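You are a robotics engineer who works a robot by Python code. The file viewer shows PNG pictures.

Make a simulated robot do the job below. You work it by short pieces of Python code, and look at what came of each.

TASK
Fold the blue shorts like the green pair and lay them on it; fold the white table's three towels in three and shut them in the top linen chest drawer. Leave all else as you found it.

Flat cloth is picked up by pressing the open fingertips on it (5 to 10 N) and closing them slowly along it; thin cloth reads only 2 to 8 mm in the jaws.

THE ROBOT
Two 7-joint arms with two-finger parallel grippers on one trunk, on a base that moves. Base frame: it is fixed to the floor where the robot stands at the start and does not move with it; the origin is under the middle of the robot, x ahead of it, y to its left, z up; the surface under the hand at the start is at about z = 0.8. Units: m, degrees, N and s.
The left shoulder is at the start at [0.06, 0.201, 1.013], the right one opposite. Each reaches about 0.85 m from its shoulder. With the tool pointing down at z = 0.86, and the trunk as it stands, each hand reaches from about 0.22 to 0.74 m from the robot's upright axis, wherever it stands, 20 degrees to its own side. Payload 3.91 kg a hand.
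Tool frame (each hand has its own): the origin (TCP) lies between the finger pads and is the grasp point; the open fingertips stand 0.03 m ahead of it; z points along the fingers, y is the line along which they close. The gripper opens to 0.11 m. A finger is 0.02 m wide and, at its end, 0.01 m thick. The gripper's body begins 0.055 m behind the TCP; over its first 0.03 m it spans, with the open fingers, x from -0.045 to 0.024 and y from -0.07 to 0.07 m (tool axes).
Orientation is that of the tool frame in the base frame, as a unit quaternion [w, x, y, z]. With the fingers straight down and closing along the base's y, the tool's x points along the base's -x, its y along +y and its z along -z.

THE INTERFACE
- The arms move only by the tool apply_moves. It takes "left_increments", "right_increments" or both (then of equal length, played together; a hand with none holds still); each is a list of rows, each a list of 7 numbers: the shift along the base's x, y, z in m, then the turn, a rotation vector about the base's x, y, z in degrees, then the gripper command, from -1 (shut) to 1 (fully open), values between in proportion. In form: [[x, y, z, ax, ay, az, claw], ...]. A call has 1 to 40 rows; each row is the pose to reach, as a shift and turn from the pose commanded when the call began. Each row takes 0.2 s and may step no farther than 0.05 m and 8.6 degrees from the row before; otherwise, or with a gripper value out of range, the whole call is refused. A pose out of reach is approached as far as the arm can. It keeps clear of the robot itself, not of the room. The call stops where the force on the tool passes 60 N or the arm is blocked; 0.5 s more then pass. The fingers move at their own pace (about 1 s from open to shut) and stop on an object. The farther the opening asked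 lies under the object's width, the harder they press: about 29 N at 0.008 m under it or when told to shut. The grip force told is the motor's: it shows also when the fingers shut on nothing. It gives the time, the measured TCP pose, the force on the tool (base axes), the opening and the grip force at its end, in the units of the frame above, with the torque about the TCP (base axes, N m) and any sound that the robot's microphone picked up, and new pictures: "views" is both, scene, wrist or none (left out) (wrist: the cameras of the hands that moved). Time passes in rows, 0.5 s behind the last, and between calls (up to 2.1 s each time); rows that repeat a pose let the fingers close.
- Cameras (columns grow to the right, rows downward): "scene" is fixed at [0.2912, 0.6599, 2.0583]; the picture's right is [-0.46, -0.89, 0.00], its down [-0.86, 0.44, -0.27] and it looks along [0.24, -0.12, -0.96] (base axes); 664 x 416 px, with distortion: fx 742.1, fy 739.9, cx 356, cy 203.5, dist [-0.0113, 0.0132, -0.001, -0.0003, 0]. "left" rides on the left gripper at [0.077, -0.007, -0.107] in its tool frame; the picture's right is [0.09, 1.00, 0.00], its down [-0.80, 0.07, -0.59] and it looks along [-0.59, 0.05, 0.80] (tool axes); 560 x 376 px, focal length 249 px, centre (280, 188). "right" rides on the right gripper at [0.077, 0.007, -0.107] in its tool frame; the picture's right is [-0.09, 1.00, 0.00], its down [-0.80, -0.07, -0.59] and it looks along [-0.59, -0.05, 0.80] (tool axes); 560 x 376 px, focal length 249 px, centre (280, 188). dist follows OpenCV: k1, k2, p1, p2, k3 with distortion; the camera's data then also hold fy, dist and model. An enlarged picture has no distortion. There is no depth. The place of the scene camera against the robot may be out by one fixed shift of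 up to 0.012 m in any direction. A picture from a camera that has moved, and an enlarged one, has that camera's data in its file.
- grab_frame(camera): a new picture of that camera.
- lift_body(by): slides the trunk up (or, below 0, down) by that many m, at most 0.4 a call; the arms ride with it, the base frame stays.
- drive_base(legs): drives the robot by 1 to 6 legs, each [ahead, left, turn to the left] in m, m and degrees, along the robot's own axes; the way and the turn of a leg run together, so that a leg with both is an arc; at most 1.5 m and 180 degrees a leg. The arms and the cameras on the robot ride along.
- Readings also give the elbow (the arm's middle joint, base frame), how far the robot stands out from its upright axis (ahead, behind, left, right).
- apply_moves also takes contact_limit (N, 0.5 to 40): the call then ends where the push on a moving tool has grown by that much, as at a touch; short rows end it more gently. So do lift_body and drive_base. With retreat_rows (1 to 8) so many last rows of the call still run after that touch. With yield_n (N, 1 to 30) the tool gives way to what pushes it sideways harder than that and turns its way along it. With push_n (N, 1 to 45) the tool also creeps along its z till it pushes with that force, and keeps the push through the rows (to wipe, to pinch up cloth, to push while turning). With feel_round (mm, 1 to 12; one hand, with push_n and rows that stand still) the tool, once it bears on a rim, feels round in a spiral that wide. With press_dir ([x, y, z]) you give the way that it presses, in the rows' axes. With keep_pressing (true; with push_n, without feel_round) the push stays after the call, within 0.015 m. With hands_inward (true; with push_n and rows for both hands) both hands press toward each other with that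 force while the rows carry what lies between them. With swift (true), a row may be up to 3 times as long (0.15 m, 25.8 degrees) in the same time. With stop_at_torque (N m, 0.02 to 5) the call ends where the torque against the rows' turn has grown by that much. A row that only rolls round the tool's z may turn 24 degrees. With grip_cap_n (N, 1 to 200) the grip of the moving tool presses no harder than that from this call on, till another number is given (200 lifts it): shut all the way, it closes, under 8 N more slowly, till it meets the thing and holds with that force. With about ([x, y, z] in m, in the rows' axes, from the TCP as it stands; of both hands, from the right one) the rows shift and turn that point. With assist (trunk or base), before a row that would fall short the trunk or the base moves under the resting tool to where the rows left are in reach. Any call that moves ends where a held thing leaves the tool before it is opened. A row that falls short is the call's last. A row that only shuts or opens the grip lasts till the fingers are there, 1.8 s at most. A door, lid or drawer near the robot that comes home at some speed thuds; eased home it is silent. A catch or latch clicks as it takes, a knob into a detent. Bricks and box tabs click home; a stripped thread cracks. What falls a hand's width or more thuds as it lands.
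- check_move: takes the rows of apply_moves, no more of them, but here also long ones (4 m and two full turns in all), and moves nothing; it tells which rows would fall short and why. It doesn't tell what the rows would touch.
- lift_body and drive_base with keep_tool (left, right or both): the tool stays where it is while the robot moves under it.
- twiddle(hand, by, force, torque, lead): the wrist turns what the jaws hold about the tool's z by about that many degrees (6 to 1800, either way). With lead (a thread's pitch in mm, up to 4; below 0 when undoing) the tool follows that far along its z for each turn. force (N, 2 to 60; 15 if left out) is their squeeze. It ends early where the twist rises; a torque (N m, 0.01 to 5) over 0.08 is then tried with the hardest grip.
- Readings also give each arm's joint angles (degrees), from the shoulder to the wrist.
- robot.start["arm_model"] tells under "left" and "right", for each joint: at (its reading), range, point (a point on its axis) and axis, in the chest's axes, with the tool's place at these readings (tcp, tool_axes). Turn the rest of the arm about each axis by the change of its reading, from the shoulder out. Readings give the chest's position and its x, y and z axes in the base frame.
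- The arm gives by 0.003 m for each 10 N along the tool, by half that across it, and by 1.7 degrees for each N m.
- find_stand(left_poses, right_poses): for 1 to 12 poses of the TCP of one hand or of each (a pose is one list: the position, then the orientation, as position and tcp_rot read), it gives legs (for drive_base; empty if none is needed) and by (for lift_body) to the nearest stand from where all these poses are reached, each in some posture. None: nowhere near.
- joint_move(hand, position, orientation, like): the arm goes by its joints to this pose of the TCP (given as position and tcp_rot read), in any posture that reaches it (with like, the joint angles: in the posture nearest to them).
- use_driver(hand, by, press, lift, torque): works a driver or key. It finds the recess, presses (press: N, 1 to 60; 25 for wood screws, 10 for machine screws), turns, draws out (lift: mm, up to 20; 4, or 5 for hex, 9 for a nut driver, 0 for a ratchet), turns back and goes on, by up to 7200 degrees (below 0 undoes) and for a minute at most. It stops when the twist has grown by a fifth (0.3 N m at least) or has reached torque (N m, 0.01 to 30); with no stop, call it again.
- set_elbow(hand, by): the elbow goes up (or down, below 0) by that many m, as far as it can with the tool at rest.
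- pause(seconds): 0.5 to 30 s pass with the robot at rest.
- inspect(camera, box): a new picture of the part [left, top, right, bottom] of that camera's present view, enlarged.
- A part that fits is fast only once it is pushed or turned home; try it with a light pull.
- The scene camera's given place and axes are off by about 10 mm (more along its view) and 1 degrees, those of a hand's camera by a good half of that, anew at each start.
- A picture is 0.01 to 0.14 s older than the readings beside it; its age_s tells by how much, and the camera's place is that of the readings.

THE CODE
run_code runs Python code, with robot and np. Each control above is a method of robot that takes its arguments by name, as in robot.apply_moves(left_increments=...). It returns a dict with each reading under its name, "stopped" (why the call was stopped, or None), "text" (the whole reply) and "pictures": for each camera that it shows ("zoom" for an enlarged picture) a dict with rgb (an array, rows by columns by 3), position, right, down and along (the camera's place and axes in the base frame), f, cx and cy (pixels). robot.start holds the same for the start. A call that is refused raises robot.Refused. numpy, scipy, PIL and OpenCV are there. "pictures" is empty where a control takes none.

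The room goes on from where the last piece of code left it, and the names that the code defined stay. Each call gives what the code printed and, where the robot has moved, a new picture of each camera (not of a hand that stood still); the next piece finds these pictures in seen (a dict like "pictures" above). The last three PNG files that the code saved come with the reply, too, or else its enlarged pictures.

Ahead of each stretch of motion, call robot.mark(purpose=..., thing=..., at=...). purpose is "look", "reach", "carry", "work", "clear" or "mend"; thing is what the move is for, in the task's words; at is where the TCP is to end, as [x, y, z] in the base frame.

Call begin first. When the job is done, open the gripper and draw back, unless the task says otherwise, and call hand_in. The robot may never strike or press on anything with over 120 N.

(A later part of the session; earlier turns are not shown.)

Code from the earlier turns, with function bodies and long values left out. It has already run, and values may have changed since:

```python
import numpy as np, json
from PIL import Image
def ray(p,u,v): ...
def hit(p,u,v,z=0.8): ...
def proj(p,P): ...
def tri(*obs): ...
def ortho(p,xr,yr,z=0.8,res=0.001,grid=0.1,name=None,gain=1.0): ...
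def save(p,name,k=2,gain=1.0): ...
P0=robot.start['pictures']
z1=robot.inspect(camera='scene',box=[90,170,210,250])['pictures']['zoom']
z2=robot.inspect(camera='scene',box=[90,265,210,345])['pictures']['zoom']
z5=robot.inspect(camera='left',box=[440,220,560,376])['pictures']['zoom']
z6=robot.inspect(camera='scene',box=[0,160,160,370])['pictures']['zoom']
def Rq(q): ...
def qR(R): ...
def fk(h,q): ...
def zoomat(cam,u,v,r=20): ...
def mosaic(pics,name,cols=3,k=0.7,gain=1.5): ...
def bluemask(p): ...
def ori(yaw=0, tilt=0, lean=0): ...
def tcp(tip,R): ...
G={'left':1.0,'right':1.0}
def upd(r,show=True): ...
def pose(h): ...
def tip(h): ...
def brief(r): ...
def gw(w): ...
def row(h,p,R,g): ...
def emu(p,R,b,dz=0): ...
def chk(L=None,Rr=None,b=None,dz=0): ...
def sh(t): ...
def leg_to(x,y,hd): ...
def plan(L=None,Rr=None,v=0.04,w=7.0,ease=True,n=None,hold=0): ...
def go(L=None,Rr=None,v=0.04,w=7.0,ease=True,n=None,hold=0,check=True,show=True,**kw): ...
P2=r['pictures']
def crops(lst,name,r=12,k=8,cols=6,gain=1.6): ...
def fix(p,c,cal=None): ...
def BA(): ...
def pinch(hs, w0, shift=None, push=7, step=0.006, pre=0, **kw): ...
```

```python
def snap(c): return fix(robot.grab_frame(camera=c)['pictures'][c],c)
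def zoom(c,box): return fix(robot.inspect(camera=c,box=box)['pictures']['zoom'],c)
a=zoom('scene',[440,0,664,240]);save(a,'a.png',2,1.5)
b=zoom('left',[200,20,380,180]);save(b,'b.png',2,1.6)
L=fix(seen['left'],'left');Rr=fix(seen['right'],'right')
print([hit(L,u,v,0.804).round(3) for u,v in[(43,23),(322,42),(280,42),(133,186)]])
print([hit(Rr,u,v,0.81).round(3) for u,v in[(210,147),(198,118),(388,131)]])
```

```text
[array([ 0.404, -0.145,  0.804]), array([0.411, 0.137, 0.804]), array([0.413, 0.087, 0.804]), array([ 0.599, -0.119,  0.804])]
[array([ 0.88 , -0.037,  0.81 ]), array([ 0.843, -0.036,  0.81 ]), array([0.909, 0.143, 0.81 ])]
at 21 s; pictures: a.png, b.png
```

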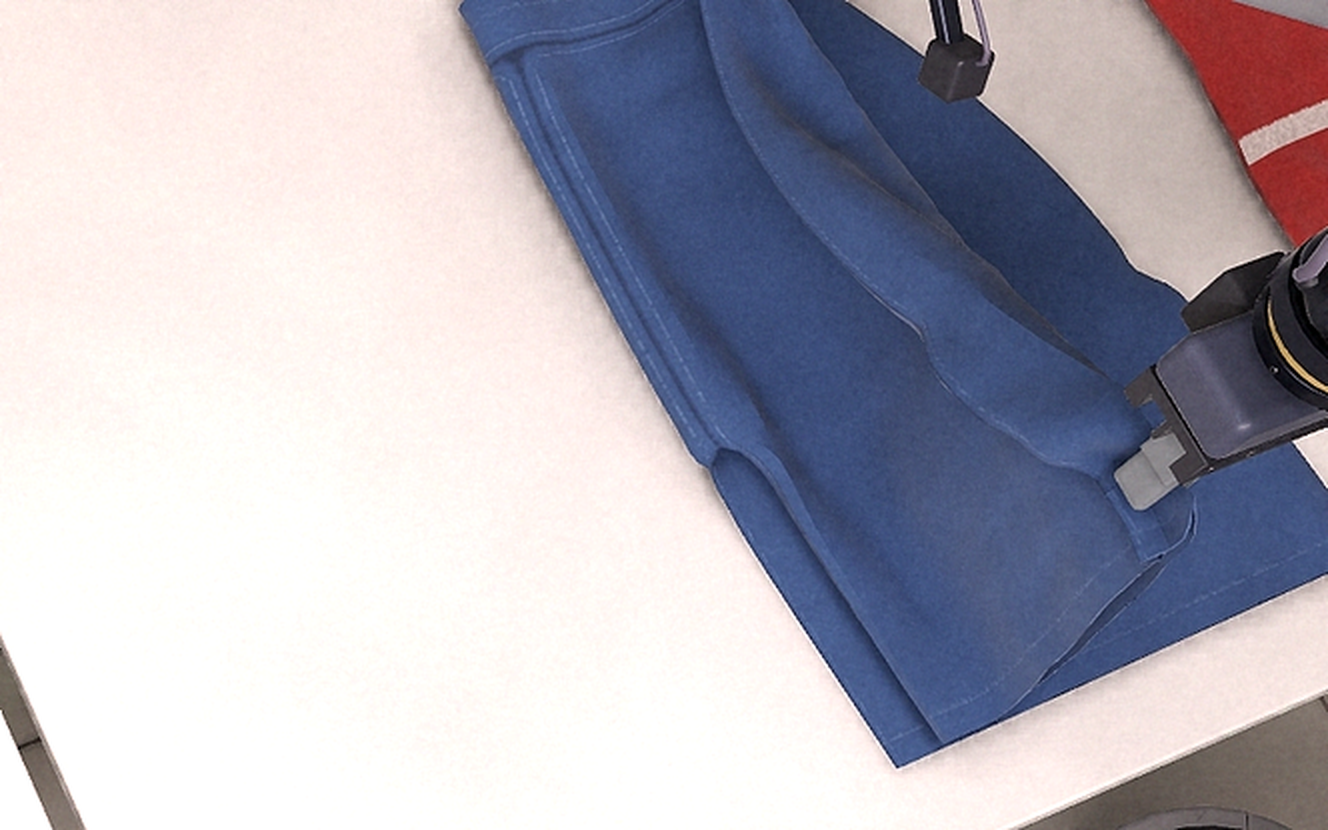

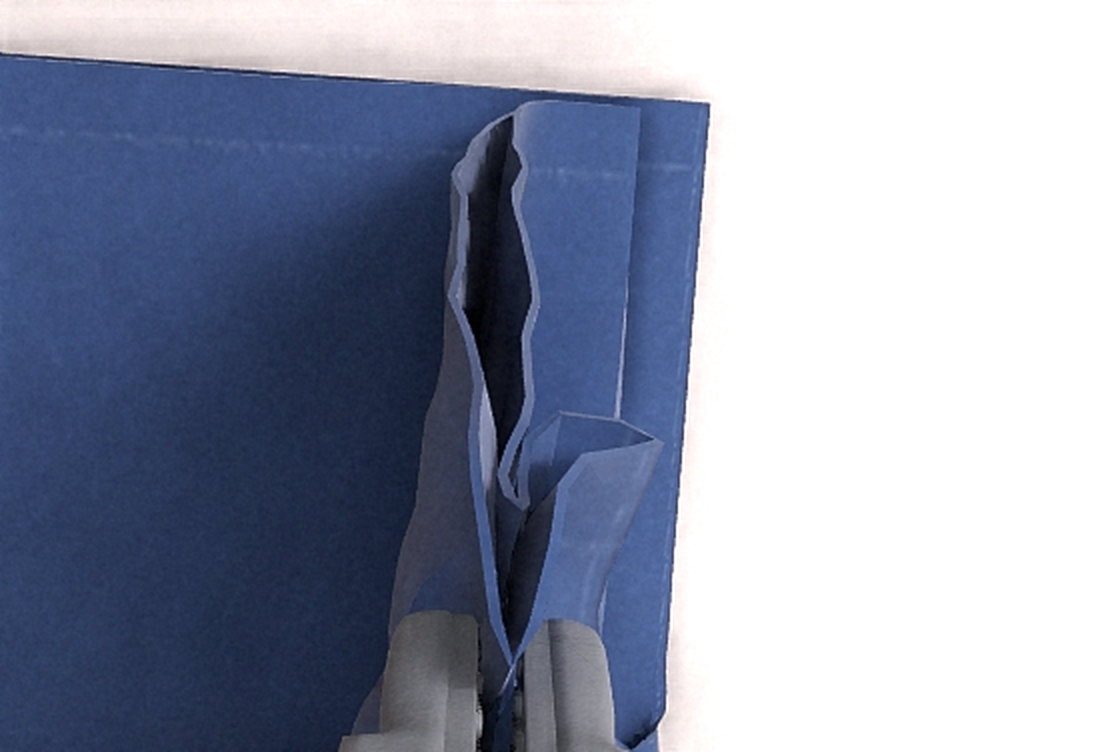

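```python
RN=ori(0,0,12);RF=ori(-2,27,12)
Lw=[((0.446,-0.025,0.92),ori(0,0,12)),((0.437,-0.085,0.819),RN)];Rw=[((0.831,0.010,0.852),ori(0,27,12)),((0.833,0.004,0.826),RF)]
print(chk(Lw+[((0.435,-0.12,0.816),RN),((0.435,-0.155,0.816),RN),((0.435,-0.16,0.88),RN)],Rw+[((0.832,-0.03,0.823),RF),((0.83,-0.07,0.823),RF),((0.82,-0.08,0.88),RF)]))
robot.mark(purpose='work',thing='blue shorts',at=[0.437,-0.09,0.848])
r=go(Lw,Rw,v=0.03,views='both')
```

```text
left hand would fall short: row 2 (row 2: the arm would meet the other arm; short by 0.079 m and 0.0 degrees; no clear posture reaches the last pose from here; it does with the base 0.0 m ahead and -0.1 to the left; it does with the tool turned by [-21.0, -21.0, -4.0] degrees about the base axes; with assist the robot looks for a place from which the rows are in reach)
Traceback (most recent call last):
  File "code20", line 6, in <module>
    r=go(Lw,Rw,v=0.03,views='both')
  File "code11", line 42, in go
    raise RuntimeError('NOT MOVED: '+t)
RuntimeError: NOT MOVED: left hand would fall short: row 7, 8 (row 7: the arm would meet the other arm; short by 0.027 m and 0.0 degrees; another posture of the arm reaches the last pose; with assist the robot looks for a place from which the rows are in reach)
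at 21 s; pictures: scene
```

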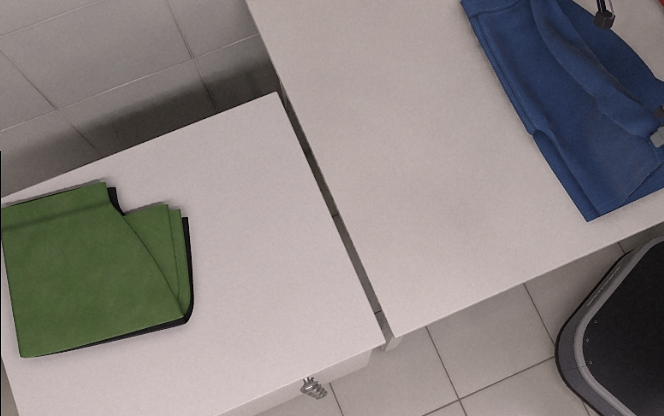

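```python
for tn,ln in((0,-10),(0,-20),(15,-10),(15,-20),(20,0),(10,-30)):
  for tf,lf in((27,12),(32,0)):
    RN=ori(0,tn,ln);RF=ori(-2,tf,lf)
    Lw=[((0.446,-0.025,0.92),ori(0,tn*0.6,ln*0.5)),((0.437,-0.085,0.819),RN)];Rw=[((0.831,0.010,0.852),RF),((0.833,0.004,0.826),RF)]
    rows=plan(Lw+[((0.435,-0.12,0.816),RN),((0.435,-0.155,0.816),RN),((0.435,-0.15,0.88),RN)],Rw+[((0.832,-0.03,0.823),RF),((0.83,-0.07,0.823),RF),((0.82,-0.08,0.88),RF)],v=0.03)
    print(tn,ln,tf,lf,sh(robot.check_move(**rows)['text']))
```

```text
0 -10 27 12 every row is in reach
0 -10 32 0 every row is in reach
0 -20 27 12 every row is in reach
0 -20 32 0 every row is in reach
15 -10 27 12 every row is in reach
15 -10 32 0 every row is in reach
15 -20 27 12 every row is in reach
15 -20 32 0 every row is in reach
20 0 27 12 every row is in reach
20 0 32 0 every row is in reach
10 -30 27 12 every row is in reach
10 -30 32 0 every row is in reach
at 21 s; pictures: scene
```

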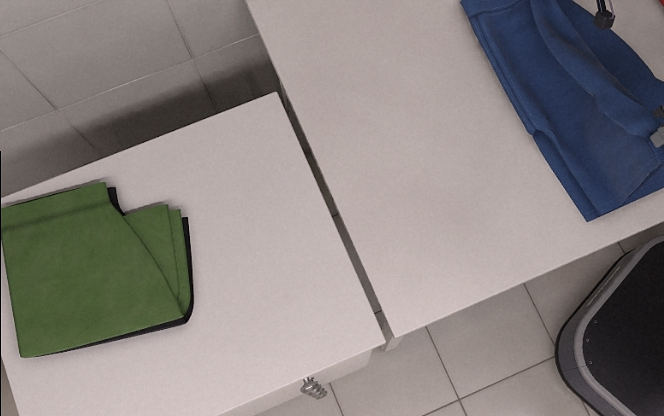

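```python
RN=ori(0,5,-10);RF=ori(-2,32,0)
Lw=[((0.446,-0.025,0.92),ori(0,3,-3)),((0.437,-0.085,0.820),RN)];Rw=[((0.831,0.010,0.852),ori(0,30,5)),((0.833,0.004,0.827),RF)]
robot.mark(purpose='work',thing='blue shorts',at=[0.435,-0.08,0.85])
r=go(Lw,Rw,v=0.03,views='both')
a=zoom('scene',[440,0,664,240]);save(a,'a.png',2,1.5)
```

```text
t 23.9 stopped None base [0.0817, -0.1638, 22.0] chest z 1.0126
  left tip [ 0.4367 -0.0844  0.8206] z [ 0.09 -0.17 -0.98] F [1.6, 0.2, 0.5] w 0.0035 g 29.0 el [0.262, 0.108, 1.278]
  right tip [0.8322 0.004  0.827 ] z [ 0.53 -0.02 -0.85] F [-2.9, 1.1, 0.0] w 0.0047 g 28.6 el [0.453, -0.133, 1.148]
at 24 s; pictures: scene, right, left, a.png
```

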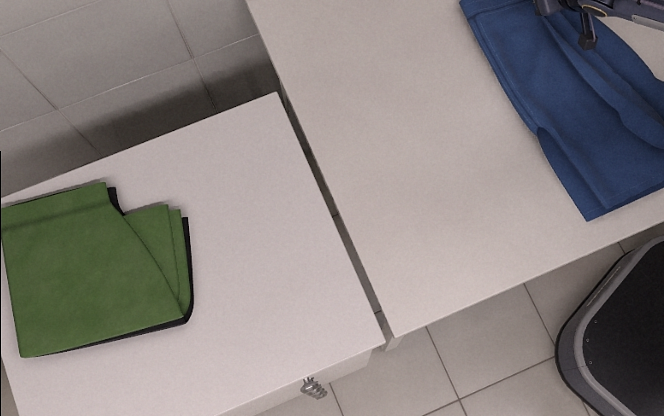

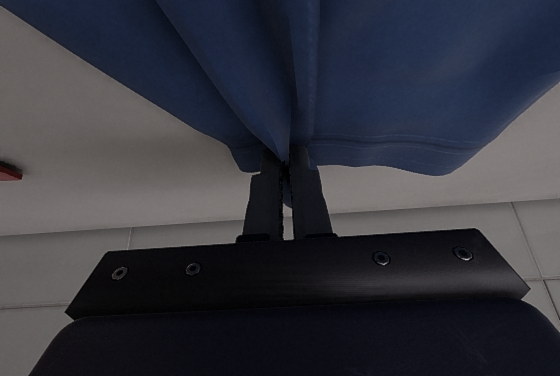

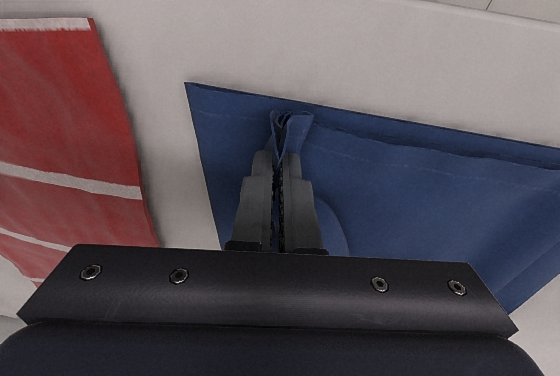

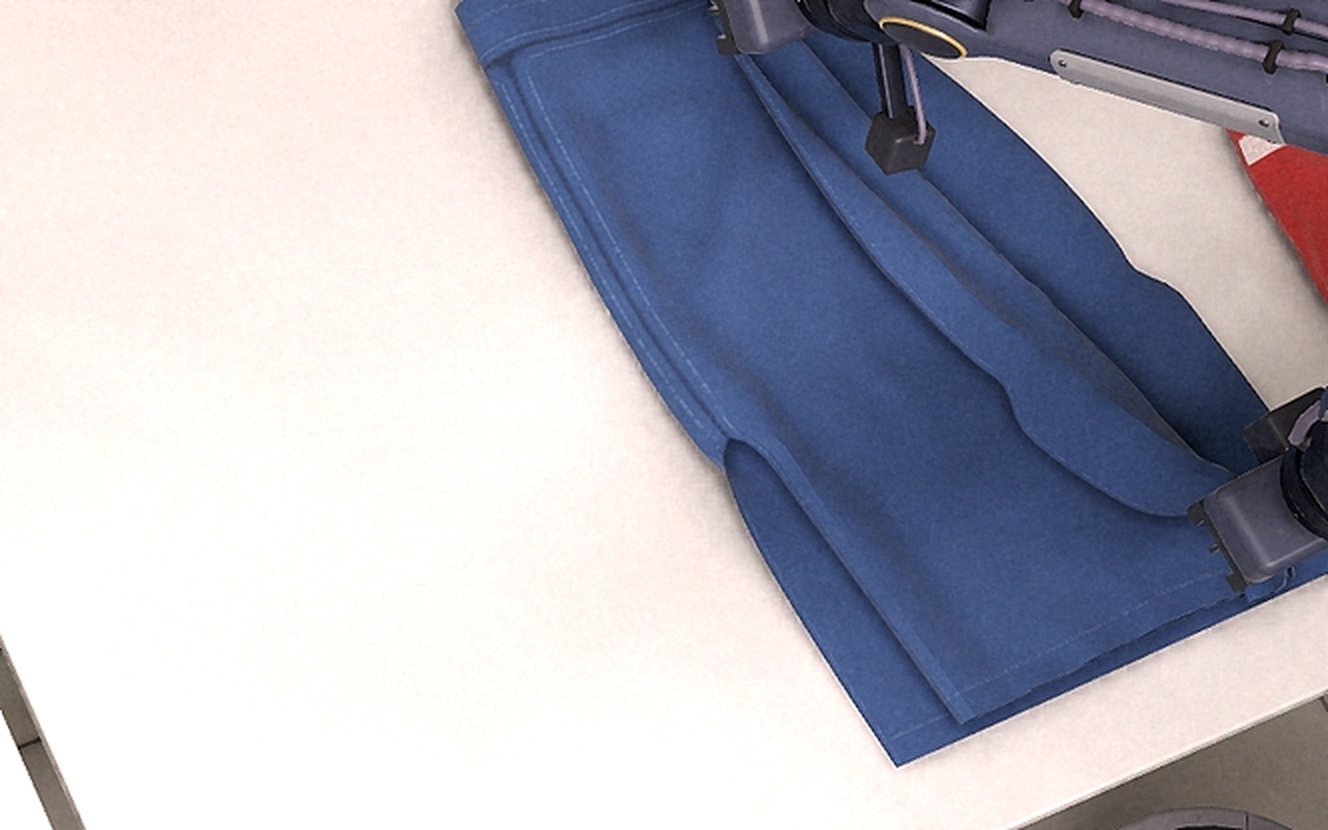

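```python
robot.mark(purpose='clear',thing='blue shorts',at=[0.432,-0.155,0.846])
g=gw(0.022)
def rows_for(h,wps): return [row(h,tcp(t,R),R,gg) for t,R,gg in wps]
tl=tip('left');tr=tip('right')
Lw=[(tl,RN,g)]*3+[((0.436-0.003*f,-0.085-0.08*f,0.820-0.003*min(1,4*f)),RN,g) for f in np.linspace(0.1,1,9)]
Rw=[(tr,RF,g)]*3+[((0.832-0.003*f,0.004-0.08*f,0.827-0.003*min(1,4*f)),RF,g) for f in np.linspace(0.1,1,9)]
Lw+=[((0.433,-0.168,0.835),RN,g),((0.433,-0.168,0.865),RN,g)];Rw+=[((0.828,-0.08,0.842),RF,g),((0.825,-0.082,0.872),RF,g)]
kw=dict(left_increments=rows_for('left',Lw),right_increments=rows_for('right',Rw))
t=robot.check_move(**kw)['text'];print(t)
if 'every row' in t:
    r=upd(robot.apply_moves(**kw,views='both'));G['left']=G['right']=g
    a=zoom('scene',[440,0,664,240]);save(a,'a.png',2,1.5)
```

```text
every row is in reach
t 27.1 stopped None base [0.0817, -0.1638, 22.0] chest z 1.0126
  left tip [ 0.4333 -0.1685  0.8643] z [ 0.08 -0.17 -0.98] F [0.1, -0.3, -0.4] w 0.0218 g 0.0 el [0.258, 0.067, 1.286]
  right tip [ 0.8258 -0.0818  0.8719] z [ 0.53 -0.02 -0.85] F [-0.8, 1.6, 0.2] w 0.0215 g 0.1 el [0.442, -0.184, 1.215]
at 27 s; pictures: scene, right, left, a.png
```

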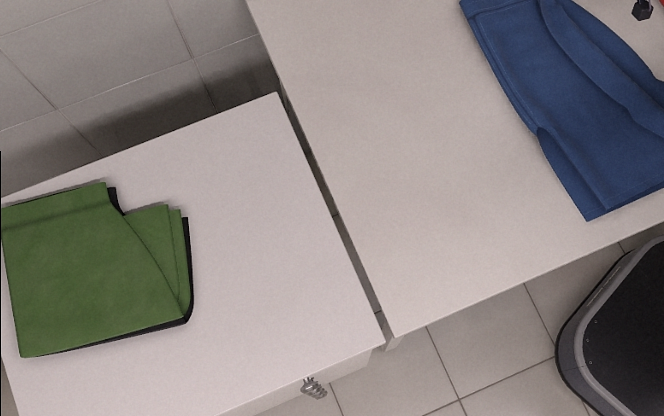

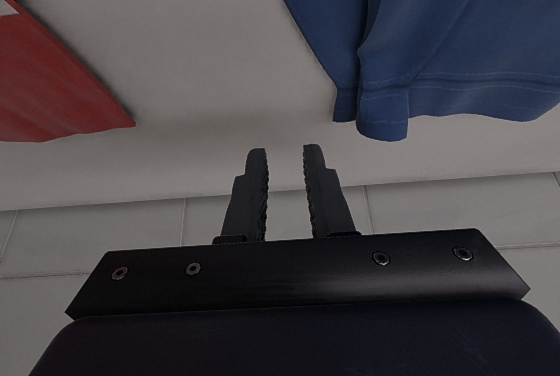

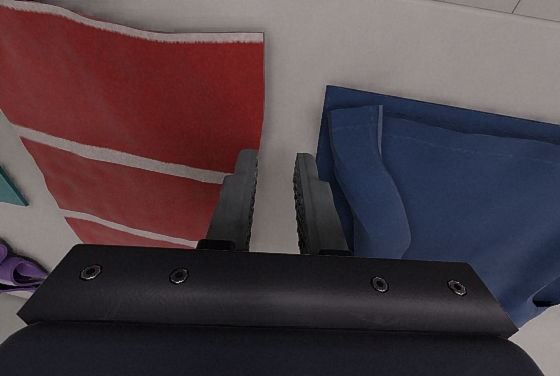

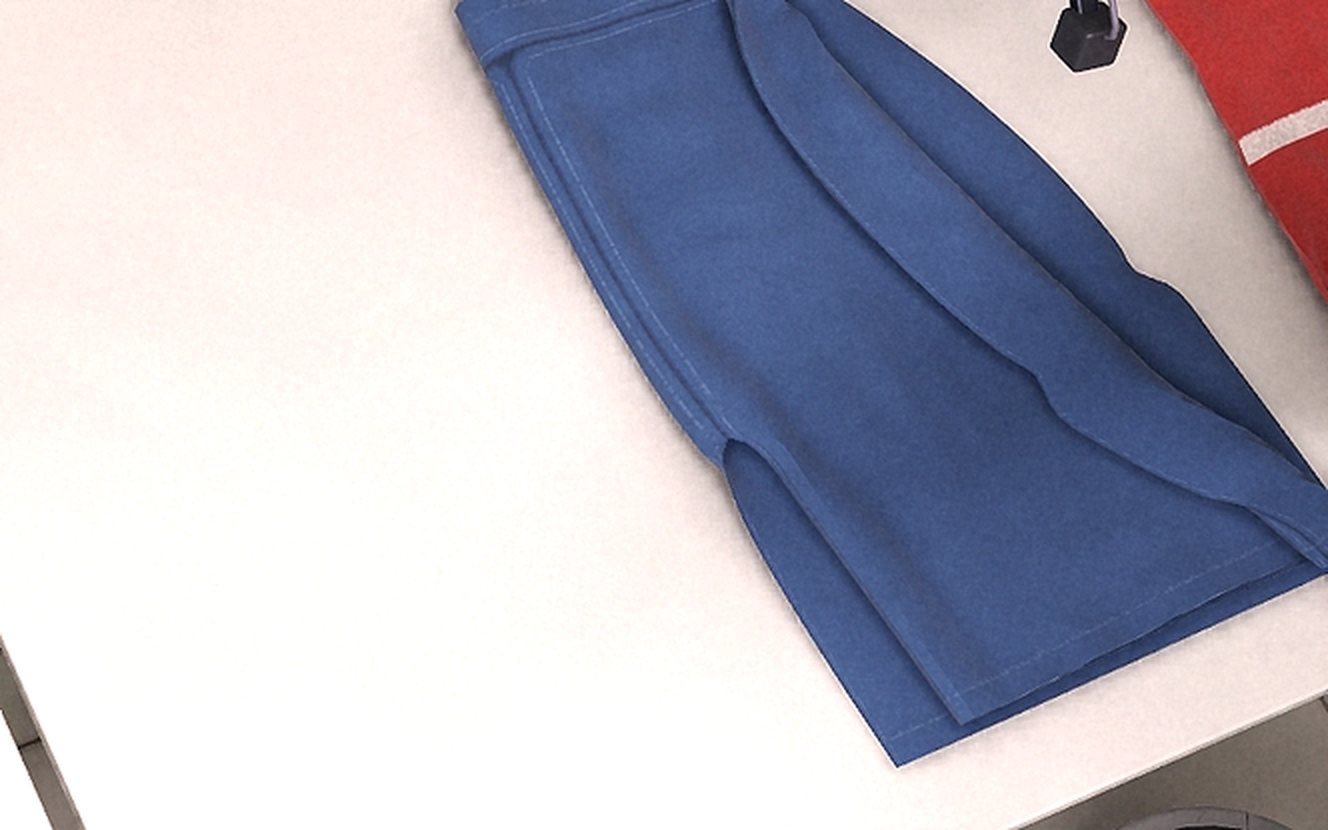

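```python
Lc=fix(seen['left'],'left');Rc=fix(seen['right'],'right');Sc=fix(seen['scene'],'scene')
P3=dict(seen)
o1=ortho(a,(0.35,0.97),(-0.25,0.22),z=0.814,res=0.0008,grid=0.05,gain=1.5)
o2=ortho(Lc,(0.35,0.97),(-0.25,0.22),z=0.814,res=0.0008,grid=0.05,gain=1.5)
o3=ortho(Rc,(0.35,0.97),(-0.25,0.22),z=0.814,res=0.0008,grid=0.05,gain=2.2)
Image.fromarray(np.hstack([o1,o2,o3])).save('o.png')
print(tri((a,1052/2,408/2),(Lc,410,238)))
print(tri((a,965/2,722/2),(Sc,605,208)))
ortho(Lc,(0.3,1.1),(-1.0,0.0),z=0.803,res=0.001,grid=0.1,gain=1.5,name='o2.png')
```

```text
(array([ 0.54090685, -0.03358641,  0.80835132]), [array([-0.6,  2.7]), array([-2.1,  1.9])])
(array([0.29390353, 0.65723139, 2.05605988]), [array([nan, nan]), array([nan, nan])])
at 27 s; pictures: o.png, o2.png
```

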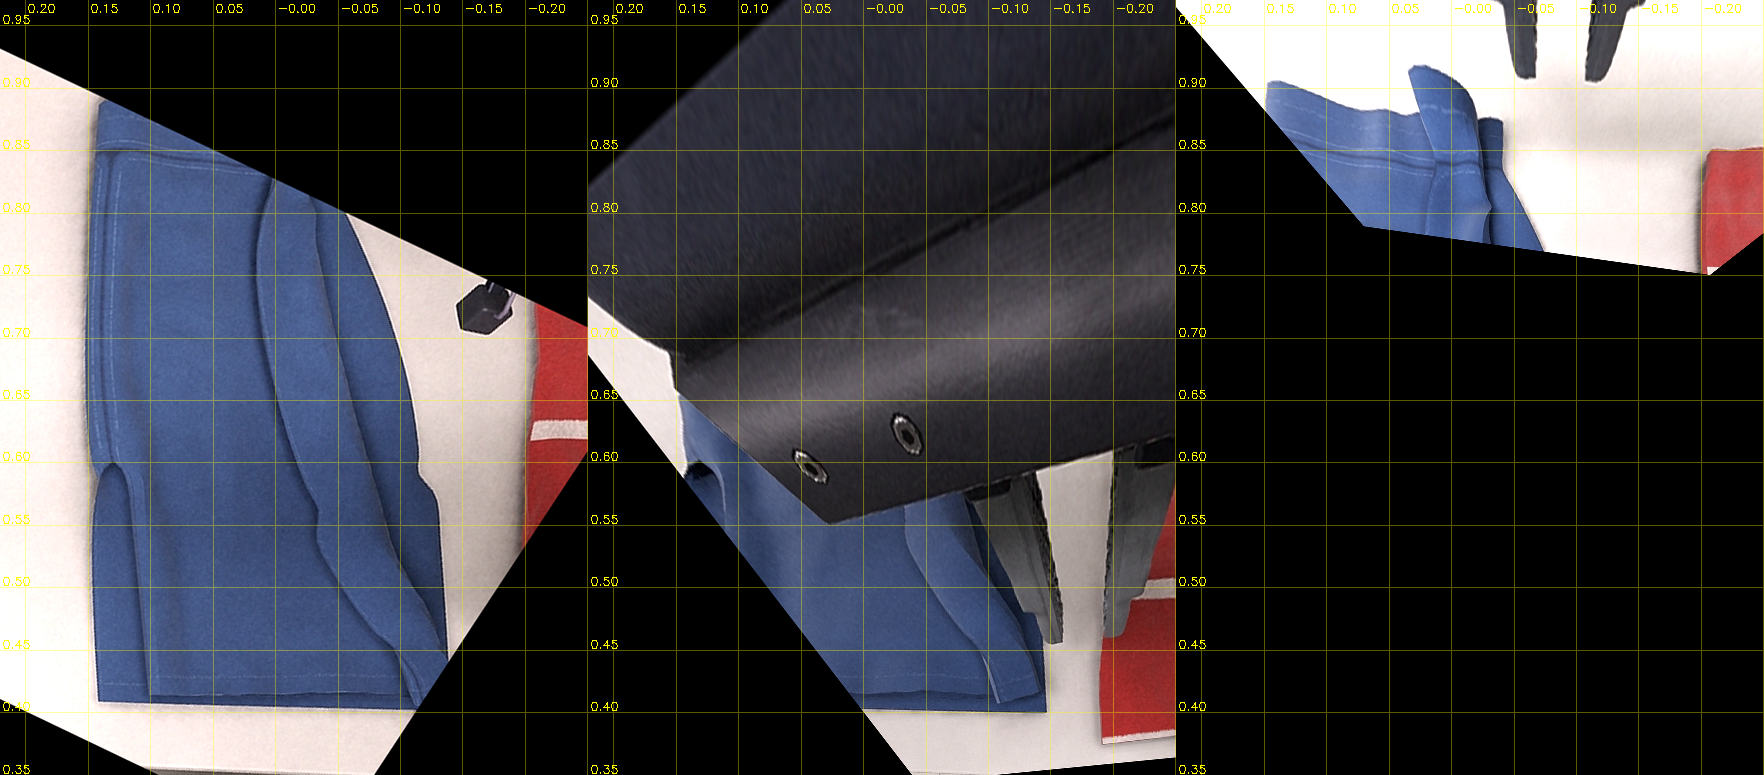

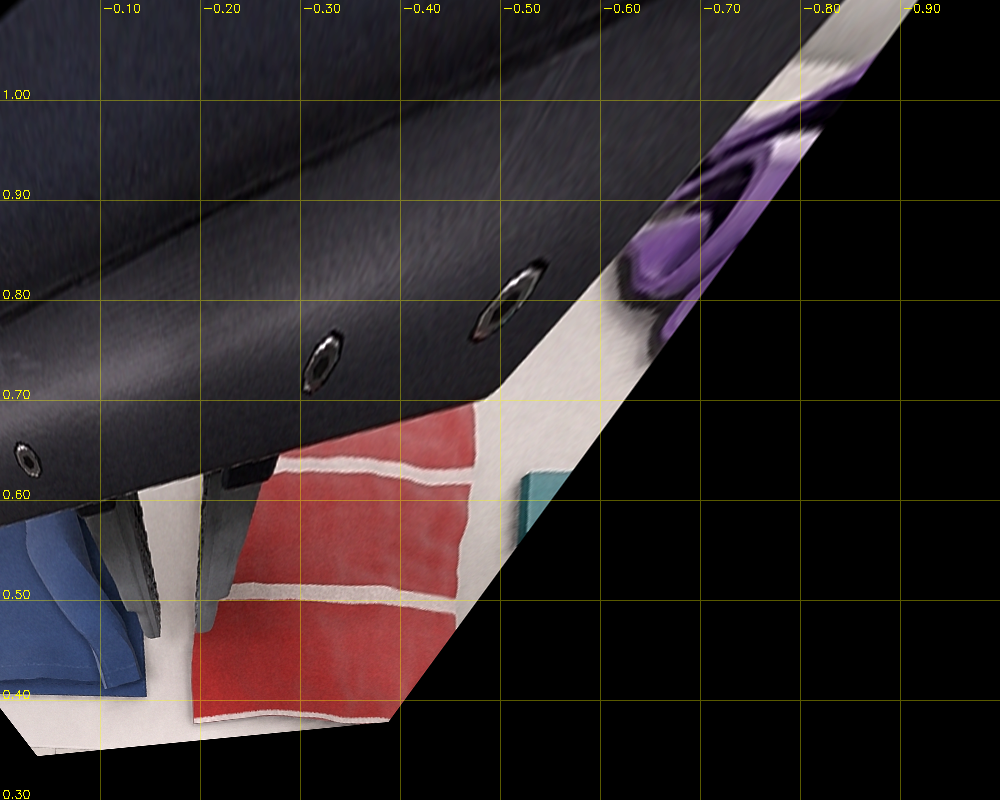

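```python
for tl_,tr_,xr in((15,20,0.76),(20,25,0.76),(20,25,0.75),(25,25,0.76),(15,30,0.765)):
    RN=ori(-70,tl_);RF=ori(92,tr_)
    rows=plan([((0.52,-0.03,0.87),ori(-62,tl_),1),((0.525,-0.022,0.81),RN,1),((0.535,-0.15,0.81),RN,1)],[((xr,0.03,0.87),ori(80,tr_),1),((xr,0.04,0.81),RF,1),((xr,-0.10,0.81),RF,1)])
    print(tl_,tr_,xr,len(rows['left_increments']),sh(robot.check_move(**rows)['text']))
```

```text
15 20 0.76 20 every row is in reach
20 25 0.76 19 every row is in reach
20 25 0.75 19 every row is in reach
25 25 0.76 19 every row is in reach
15 30 0.765 19 every row is in reach
at 27 s; pictures: scene
```

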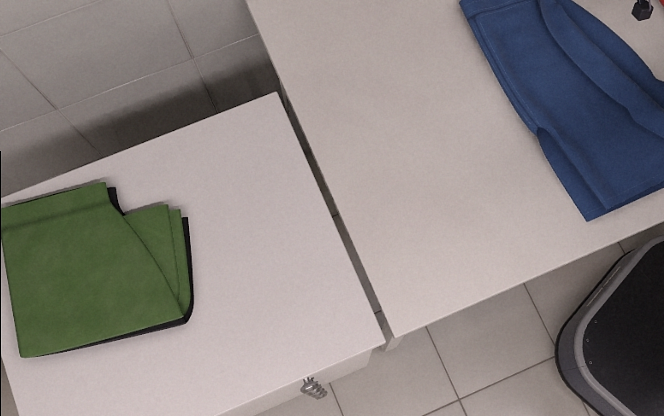

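```python
RN=ori(-70,15);RF=ori(92,20)
robot.mark(purpose='mend',thing='blue shorts',at=[0.525,-0.015,0.84])
r=go([((0.52,-0.03,0.865),ori(-62,15),1),((0.525,-0.022,0.828),RN,1)],[((0.76,0.03,0.865),ori(82,20),1),((0.76,0.04,0.829),RF,1)],show=False)
r=go([((0.525,-0.022,0.806),RN,1)],[((0.76,0.04,0.807),RF,1)],n=8,ease=False,contact_limit=2,views='both')
```

```text
t 33.1 stopped stopped in row 8 (right hand): the force on the tool changed by as much as was asked; the commanded pose now lies on the row's line, as far along as the tool got base [0.0817, -0.1638, 22.0] chest z 1.0127
  left tip [ 0.525  -0.0216  0.8072] z [ 0.09 -0.24 -0.97] F [-0.9, -0.5, 1.9] w 0.11 g 0.0 el [0.296, 0.202, 1.201]
  right tip [0.7601 0.0403 0.8088] z [-0.01  0.34 -0.94] F [1.0, 0.1, 1.0] w 0.11 g 0.0 el [0.519, -0.226, 1.107]
at 33 s; pictures: scene, right, left
```

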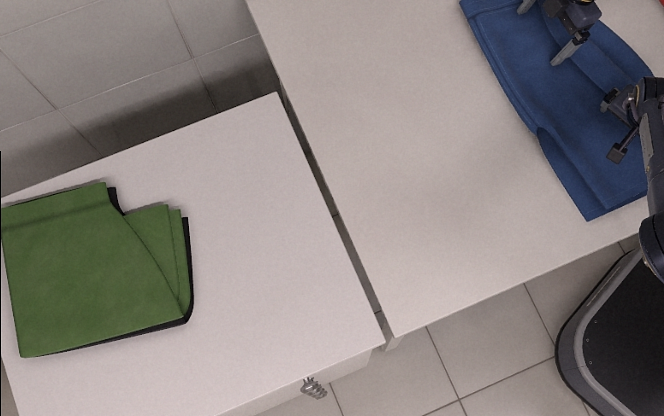

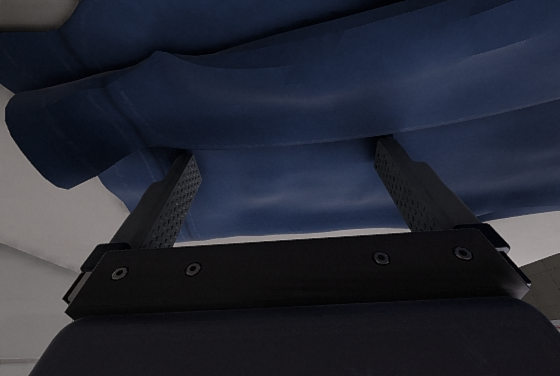

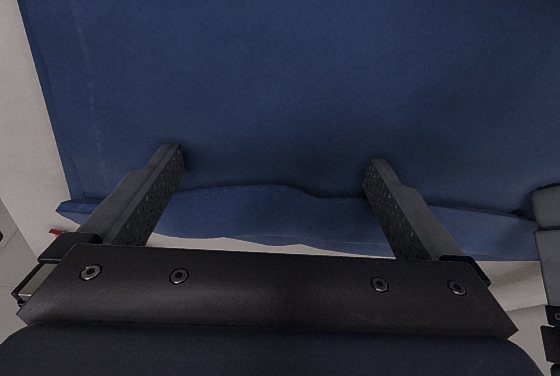

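```python
robot.mark(purpose='mend',thing='blue shorts',at=[0.533,-0.145,0.84])
r=go([((0.525,-0.026,0.8092),RN),((0.533,-0.135,0.8092),RN),((0.534,-0.15,0.83),RN)],[((0.76,0.036,0.8106),RF),((0.76,-0.085,0.8106),RF),((0.76,-0.10,0.832),RF)],v=0.012,views='both')
a=zoom('scene',[440,0,664,240]);save(a,'a.png',2,1.5)
```

```text
t 37.1 stopped None base [0.0817, -0.1638, 22.0] chest z 1.0127
  left tip [ 0.5339 -0.1513  0.8303] z [ 0.09 -0.24 -0.97] F [0.0, 0.1, -0.5] w 0.11 g 0.0 el [0.331, 0.114, 1.205]
  right tip [ 0.7599 -0.1001  0.8314] z [-0.02  0.34 -0.94] F [0.4, 0.1, -0.2] w 0.11 g 0.2 el [0.512, -0.331, 1.165]
at 37 s; pictures: scene, right, left, a.png
```

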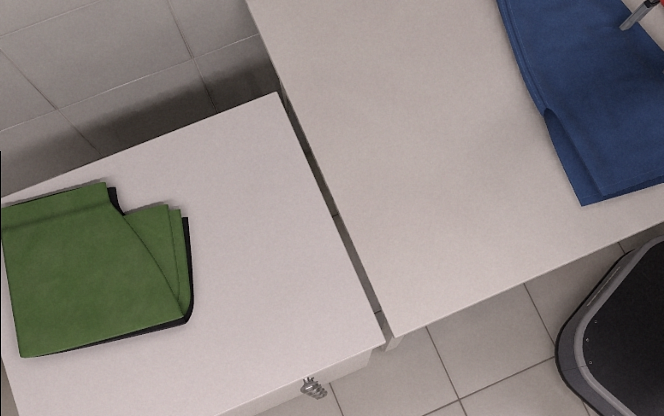

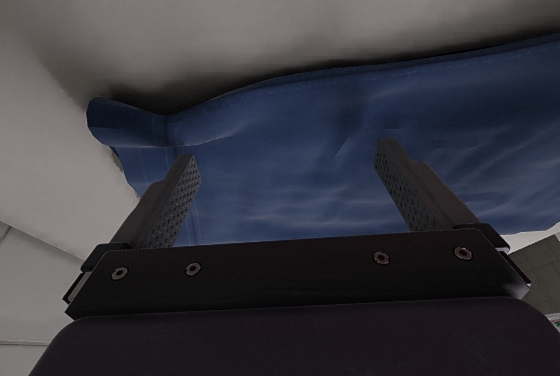

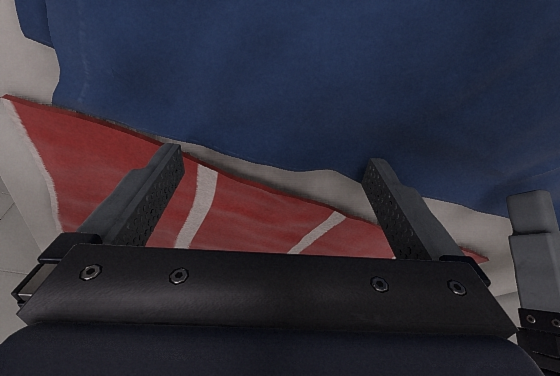

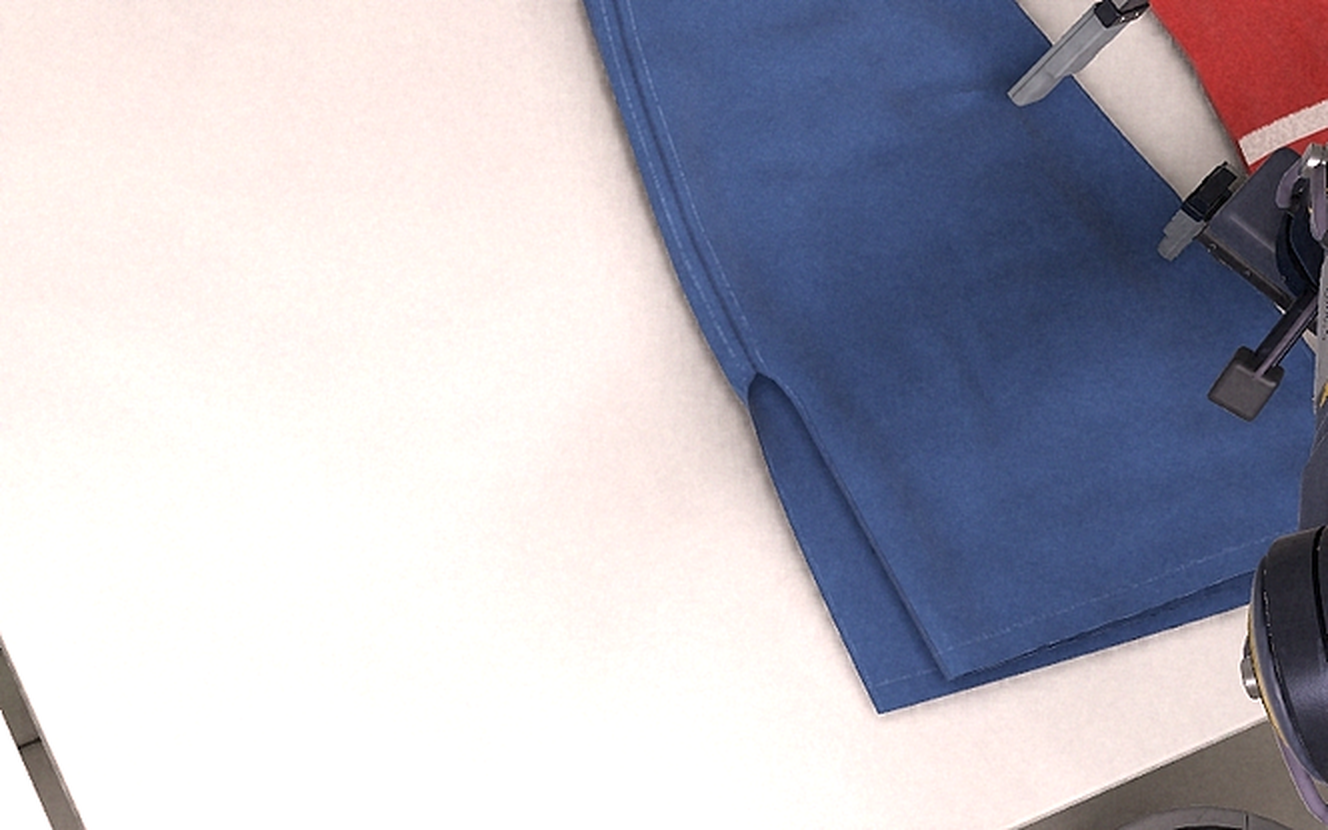

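```python
Lc=fix(seen['left'],'left');Rc=fix(seen['right'],'right');Sc=fix(seen['scene'],'scene')
o1=ortho(a,(0.35,0.97),(-0.25,0.22),z=0.808,res=0.0008,grid=0.05,gain=1.5)
o2=ortho(Lc,(0.35,0.97),(-0.25,0.22),z=0.808,res=0.0008,grid=0.05,gain=1.5)
o3=ortho(Rc,(0.35,0.97),(-0.25,0.22),z=0.808,res=0.0008,grid=0.05,gain=2.2)
Image.fromarray(np.hstack([o1,o2,o3])).save('o.png')
b=zoom('right',[60,60,260,240]);save(b,'b.png',2,2.5)
c=zoom('left',[0,0,200,150]);save(c,'c.png',2,1.8)
```

```text
at 37 s; pictures: o.png, b.png, c.png
```

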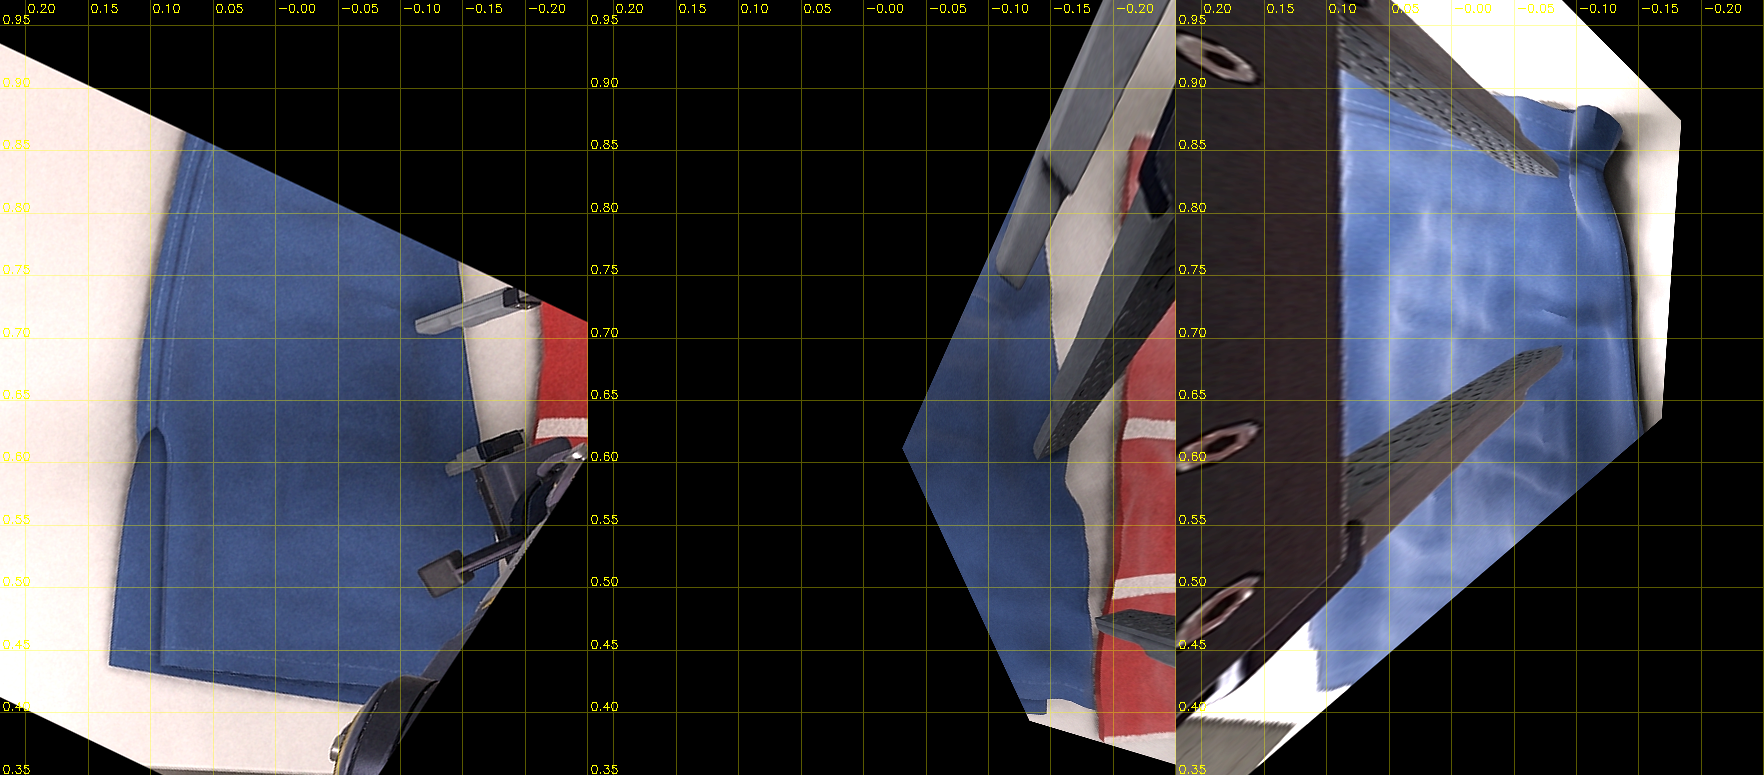

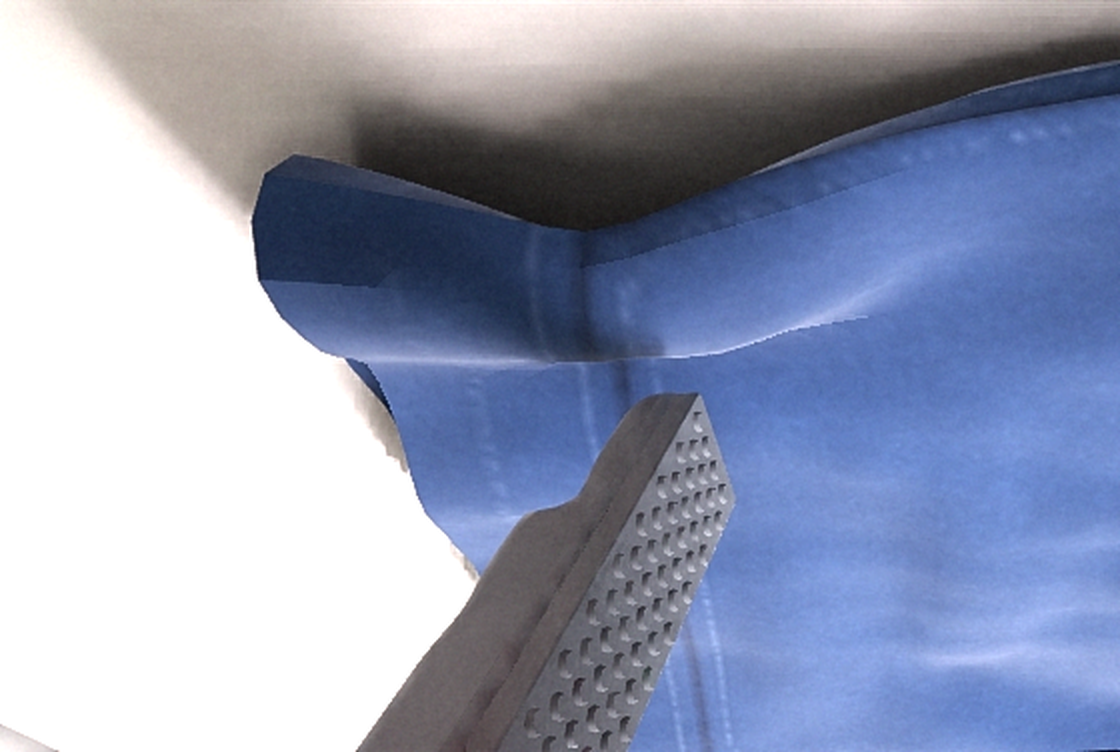

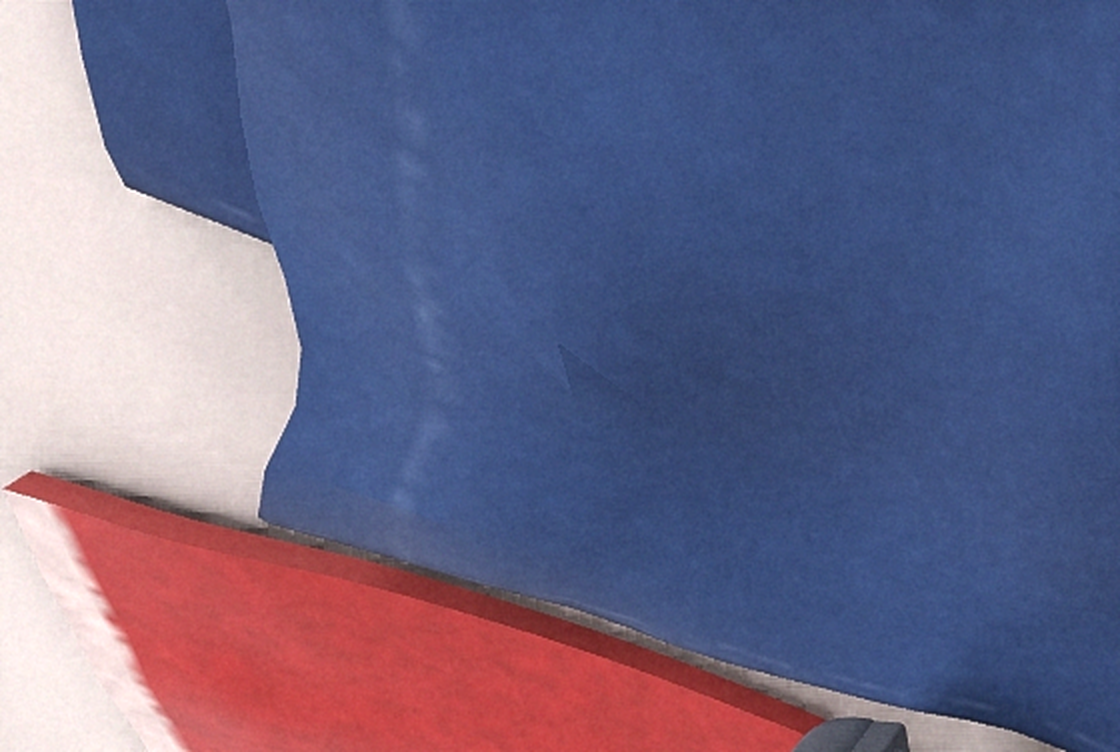

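```python
L0=fix(P0['left'],'left');L2=fix(P2['left'],'left');z5f=fix(z5,'left');z2f=fix(z2,'scene');z1f=fix(z1,'scene');z6f=fix(z6,'scene')
print('green fold corner top',tri((z2f,808/1.6,420/1.6),(z5f,688/1.6,122/1.6)))
print('black fold corner',tri((z2f,828/1.6,478/1.6),(z5f,680/1.6,88/1.6)))
for n,uv,zz in(('fold R',(720,615),0.83),('fold L',(80,778),0.83),('waist R',(416,88),0.83),('waist edge',(0,188),0.83),('centre edge',(3,295),0.83),('hem top',(662,175),0.82),('hem low',(710,193),0.815),('hem in',(487,220),0.82)):
    print(n,hit(z6f,uv[0]/2,uv[1]/2,zz).round(3))
ortho(z6f,(0.5,0.95),(0.7,1.2),z=0.83,res=0.0006,grid=0.05,gain=1.3,name='o.png')
save(P2['left'],'l2.png',2,1.3)
```

```text
green fold corner top (array([0.55902394, 0.83118126, 0.82519289]), [array([ 0.5, -2.9]), array([ 1.3, -0.8])])
black fold corner (array([0.55036114, 0.8328611 , 0.81316731]), [array([ 1.2, -7.7]), array([ 3.5, -2.2])])
fold R [0.557 0.832 0.83 ]
fold L [0.609 1.094 0.83 ]
waist R [0.83  0.865 0.83 ]
waist edge [0.864 1.044 0.83 ]
centre edge [0.818 1.058 0.83 ]
hem top [0.75  0.784 0.82 ]
hem low [0.735 0.768 0.815]
hem in [0.764 0.86  0.82 ]
at 37 s; pictures: o.png, l2.png
```

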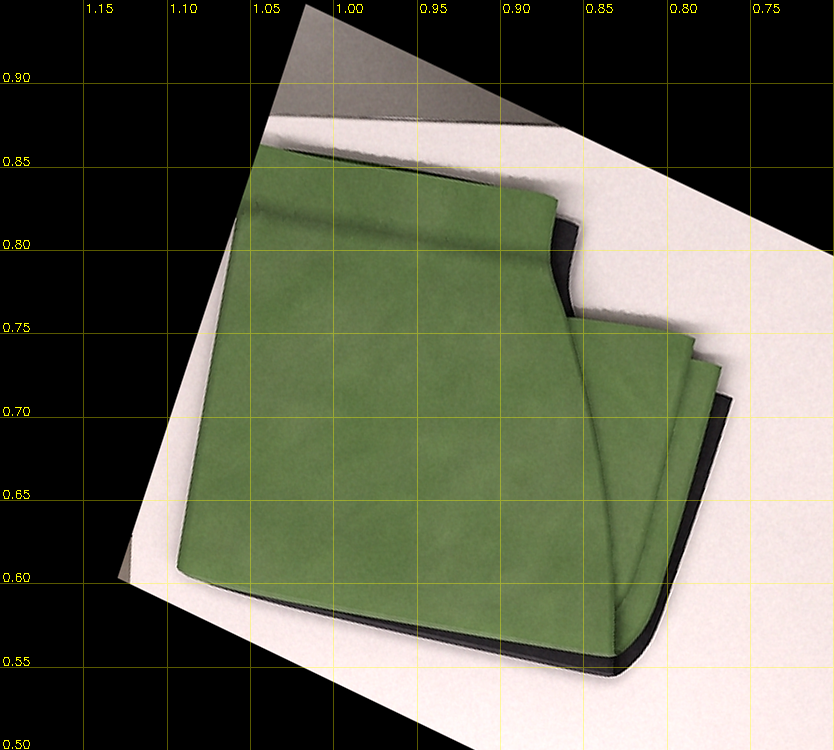

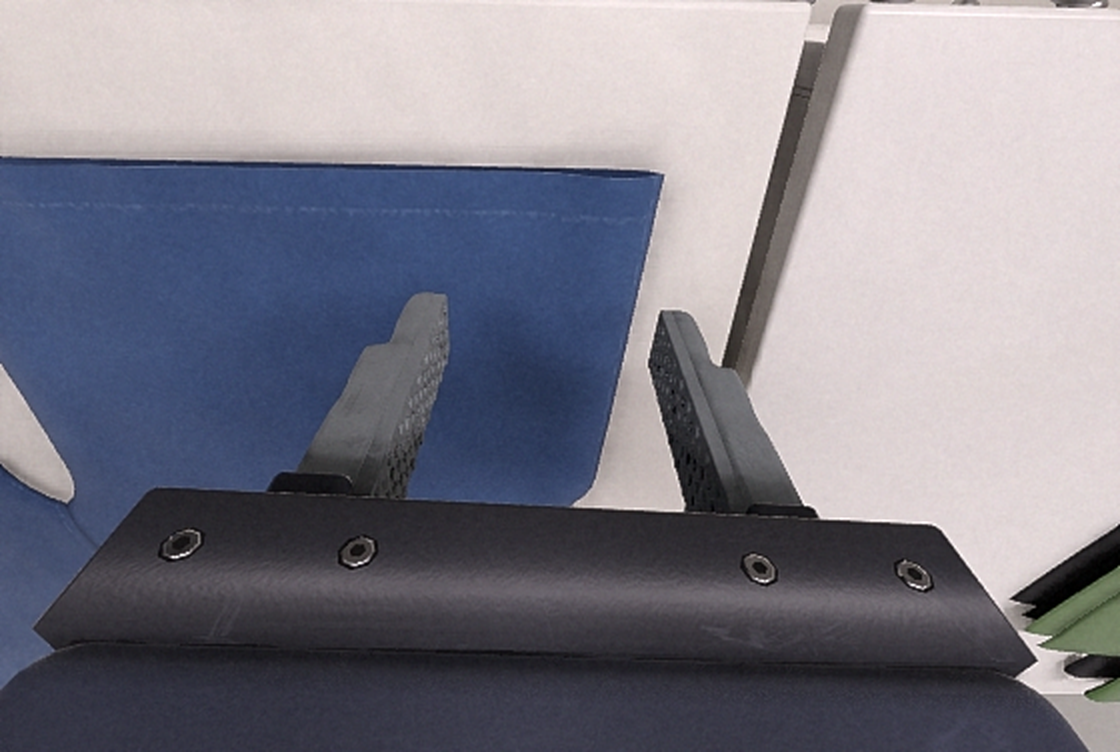

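```python
ug=np.array([0.983,-0.182,0]);vg=np.array([-0.182,-0.983,0]);Og=np.array([0.609,1.094,0])
def gp(u,v,z): return Og+u*ug+v*vg+[0,0,z]
for b in[(0.04,1.0,-4),(0.06,0.98,-4)]:
    print(b,sh(chk([(gp(0.24,0.046,1.07),ori(-100.5,0,50)),(gp(0.15,0.046,0.95),ori(-100.5,0,60)),(gp(0.04,0.046,0.85),ori(-100.5,0,62))],[(gp(0.24,0.231,1.07),ori(79.5,0,-50)),(gp(0.15,0.231,0.95),ori(79.5,0,-60)),(gp(0.04,0.231,0.85),ori(79.5,0,-62))],b)))
RA=ori(-98);RB=ori(82);g=gw(0.09)
robot.mark(purpose='reach',thing='blue shorts',at=[0.647,0.06,0.836])
r=go([((0.57,-0.03,0.865),ori(-85,8),1),((0.645,0.056,0.85),RA,g),((0.647,0.06,0.82),RA,g)],[((0.73,-0.11,0.865),ori(88,12),1),((0.625,-0.123,0.85),RB,g),((0.621,-0.123,0.82),RB,g)],views='both')
```

```text
(0.04, 1.0, -4) every row is in reach
(0.06, 0.98, -4) every row is in reach
t 39.5 stopped None base [0.0817, -0.1638, 22.0] chest z 1.0126
  left tip [0.6469 0.0614 0.8195] z [-0. -0. -1.] F [0.0, -0.3, 0.0] w 0.0889 g 0.2 el [0.358, 0.157, 1.132]
  right tip [ 0.6201 -0.1234  0.8202] z [ 0. -0. -1.] F [-0.1, -0.3, 0.0] w 0.0893 g 0.0 el [0.447, -0.298, 1.252]
at 40 s; pictures: scene, right, left
```

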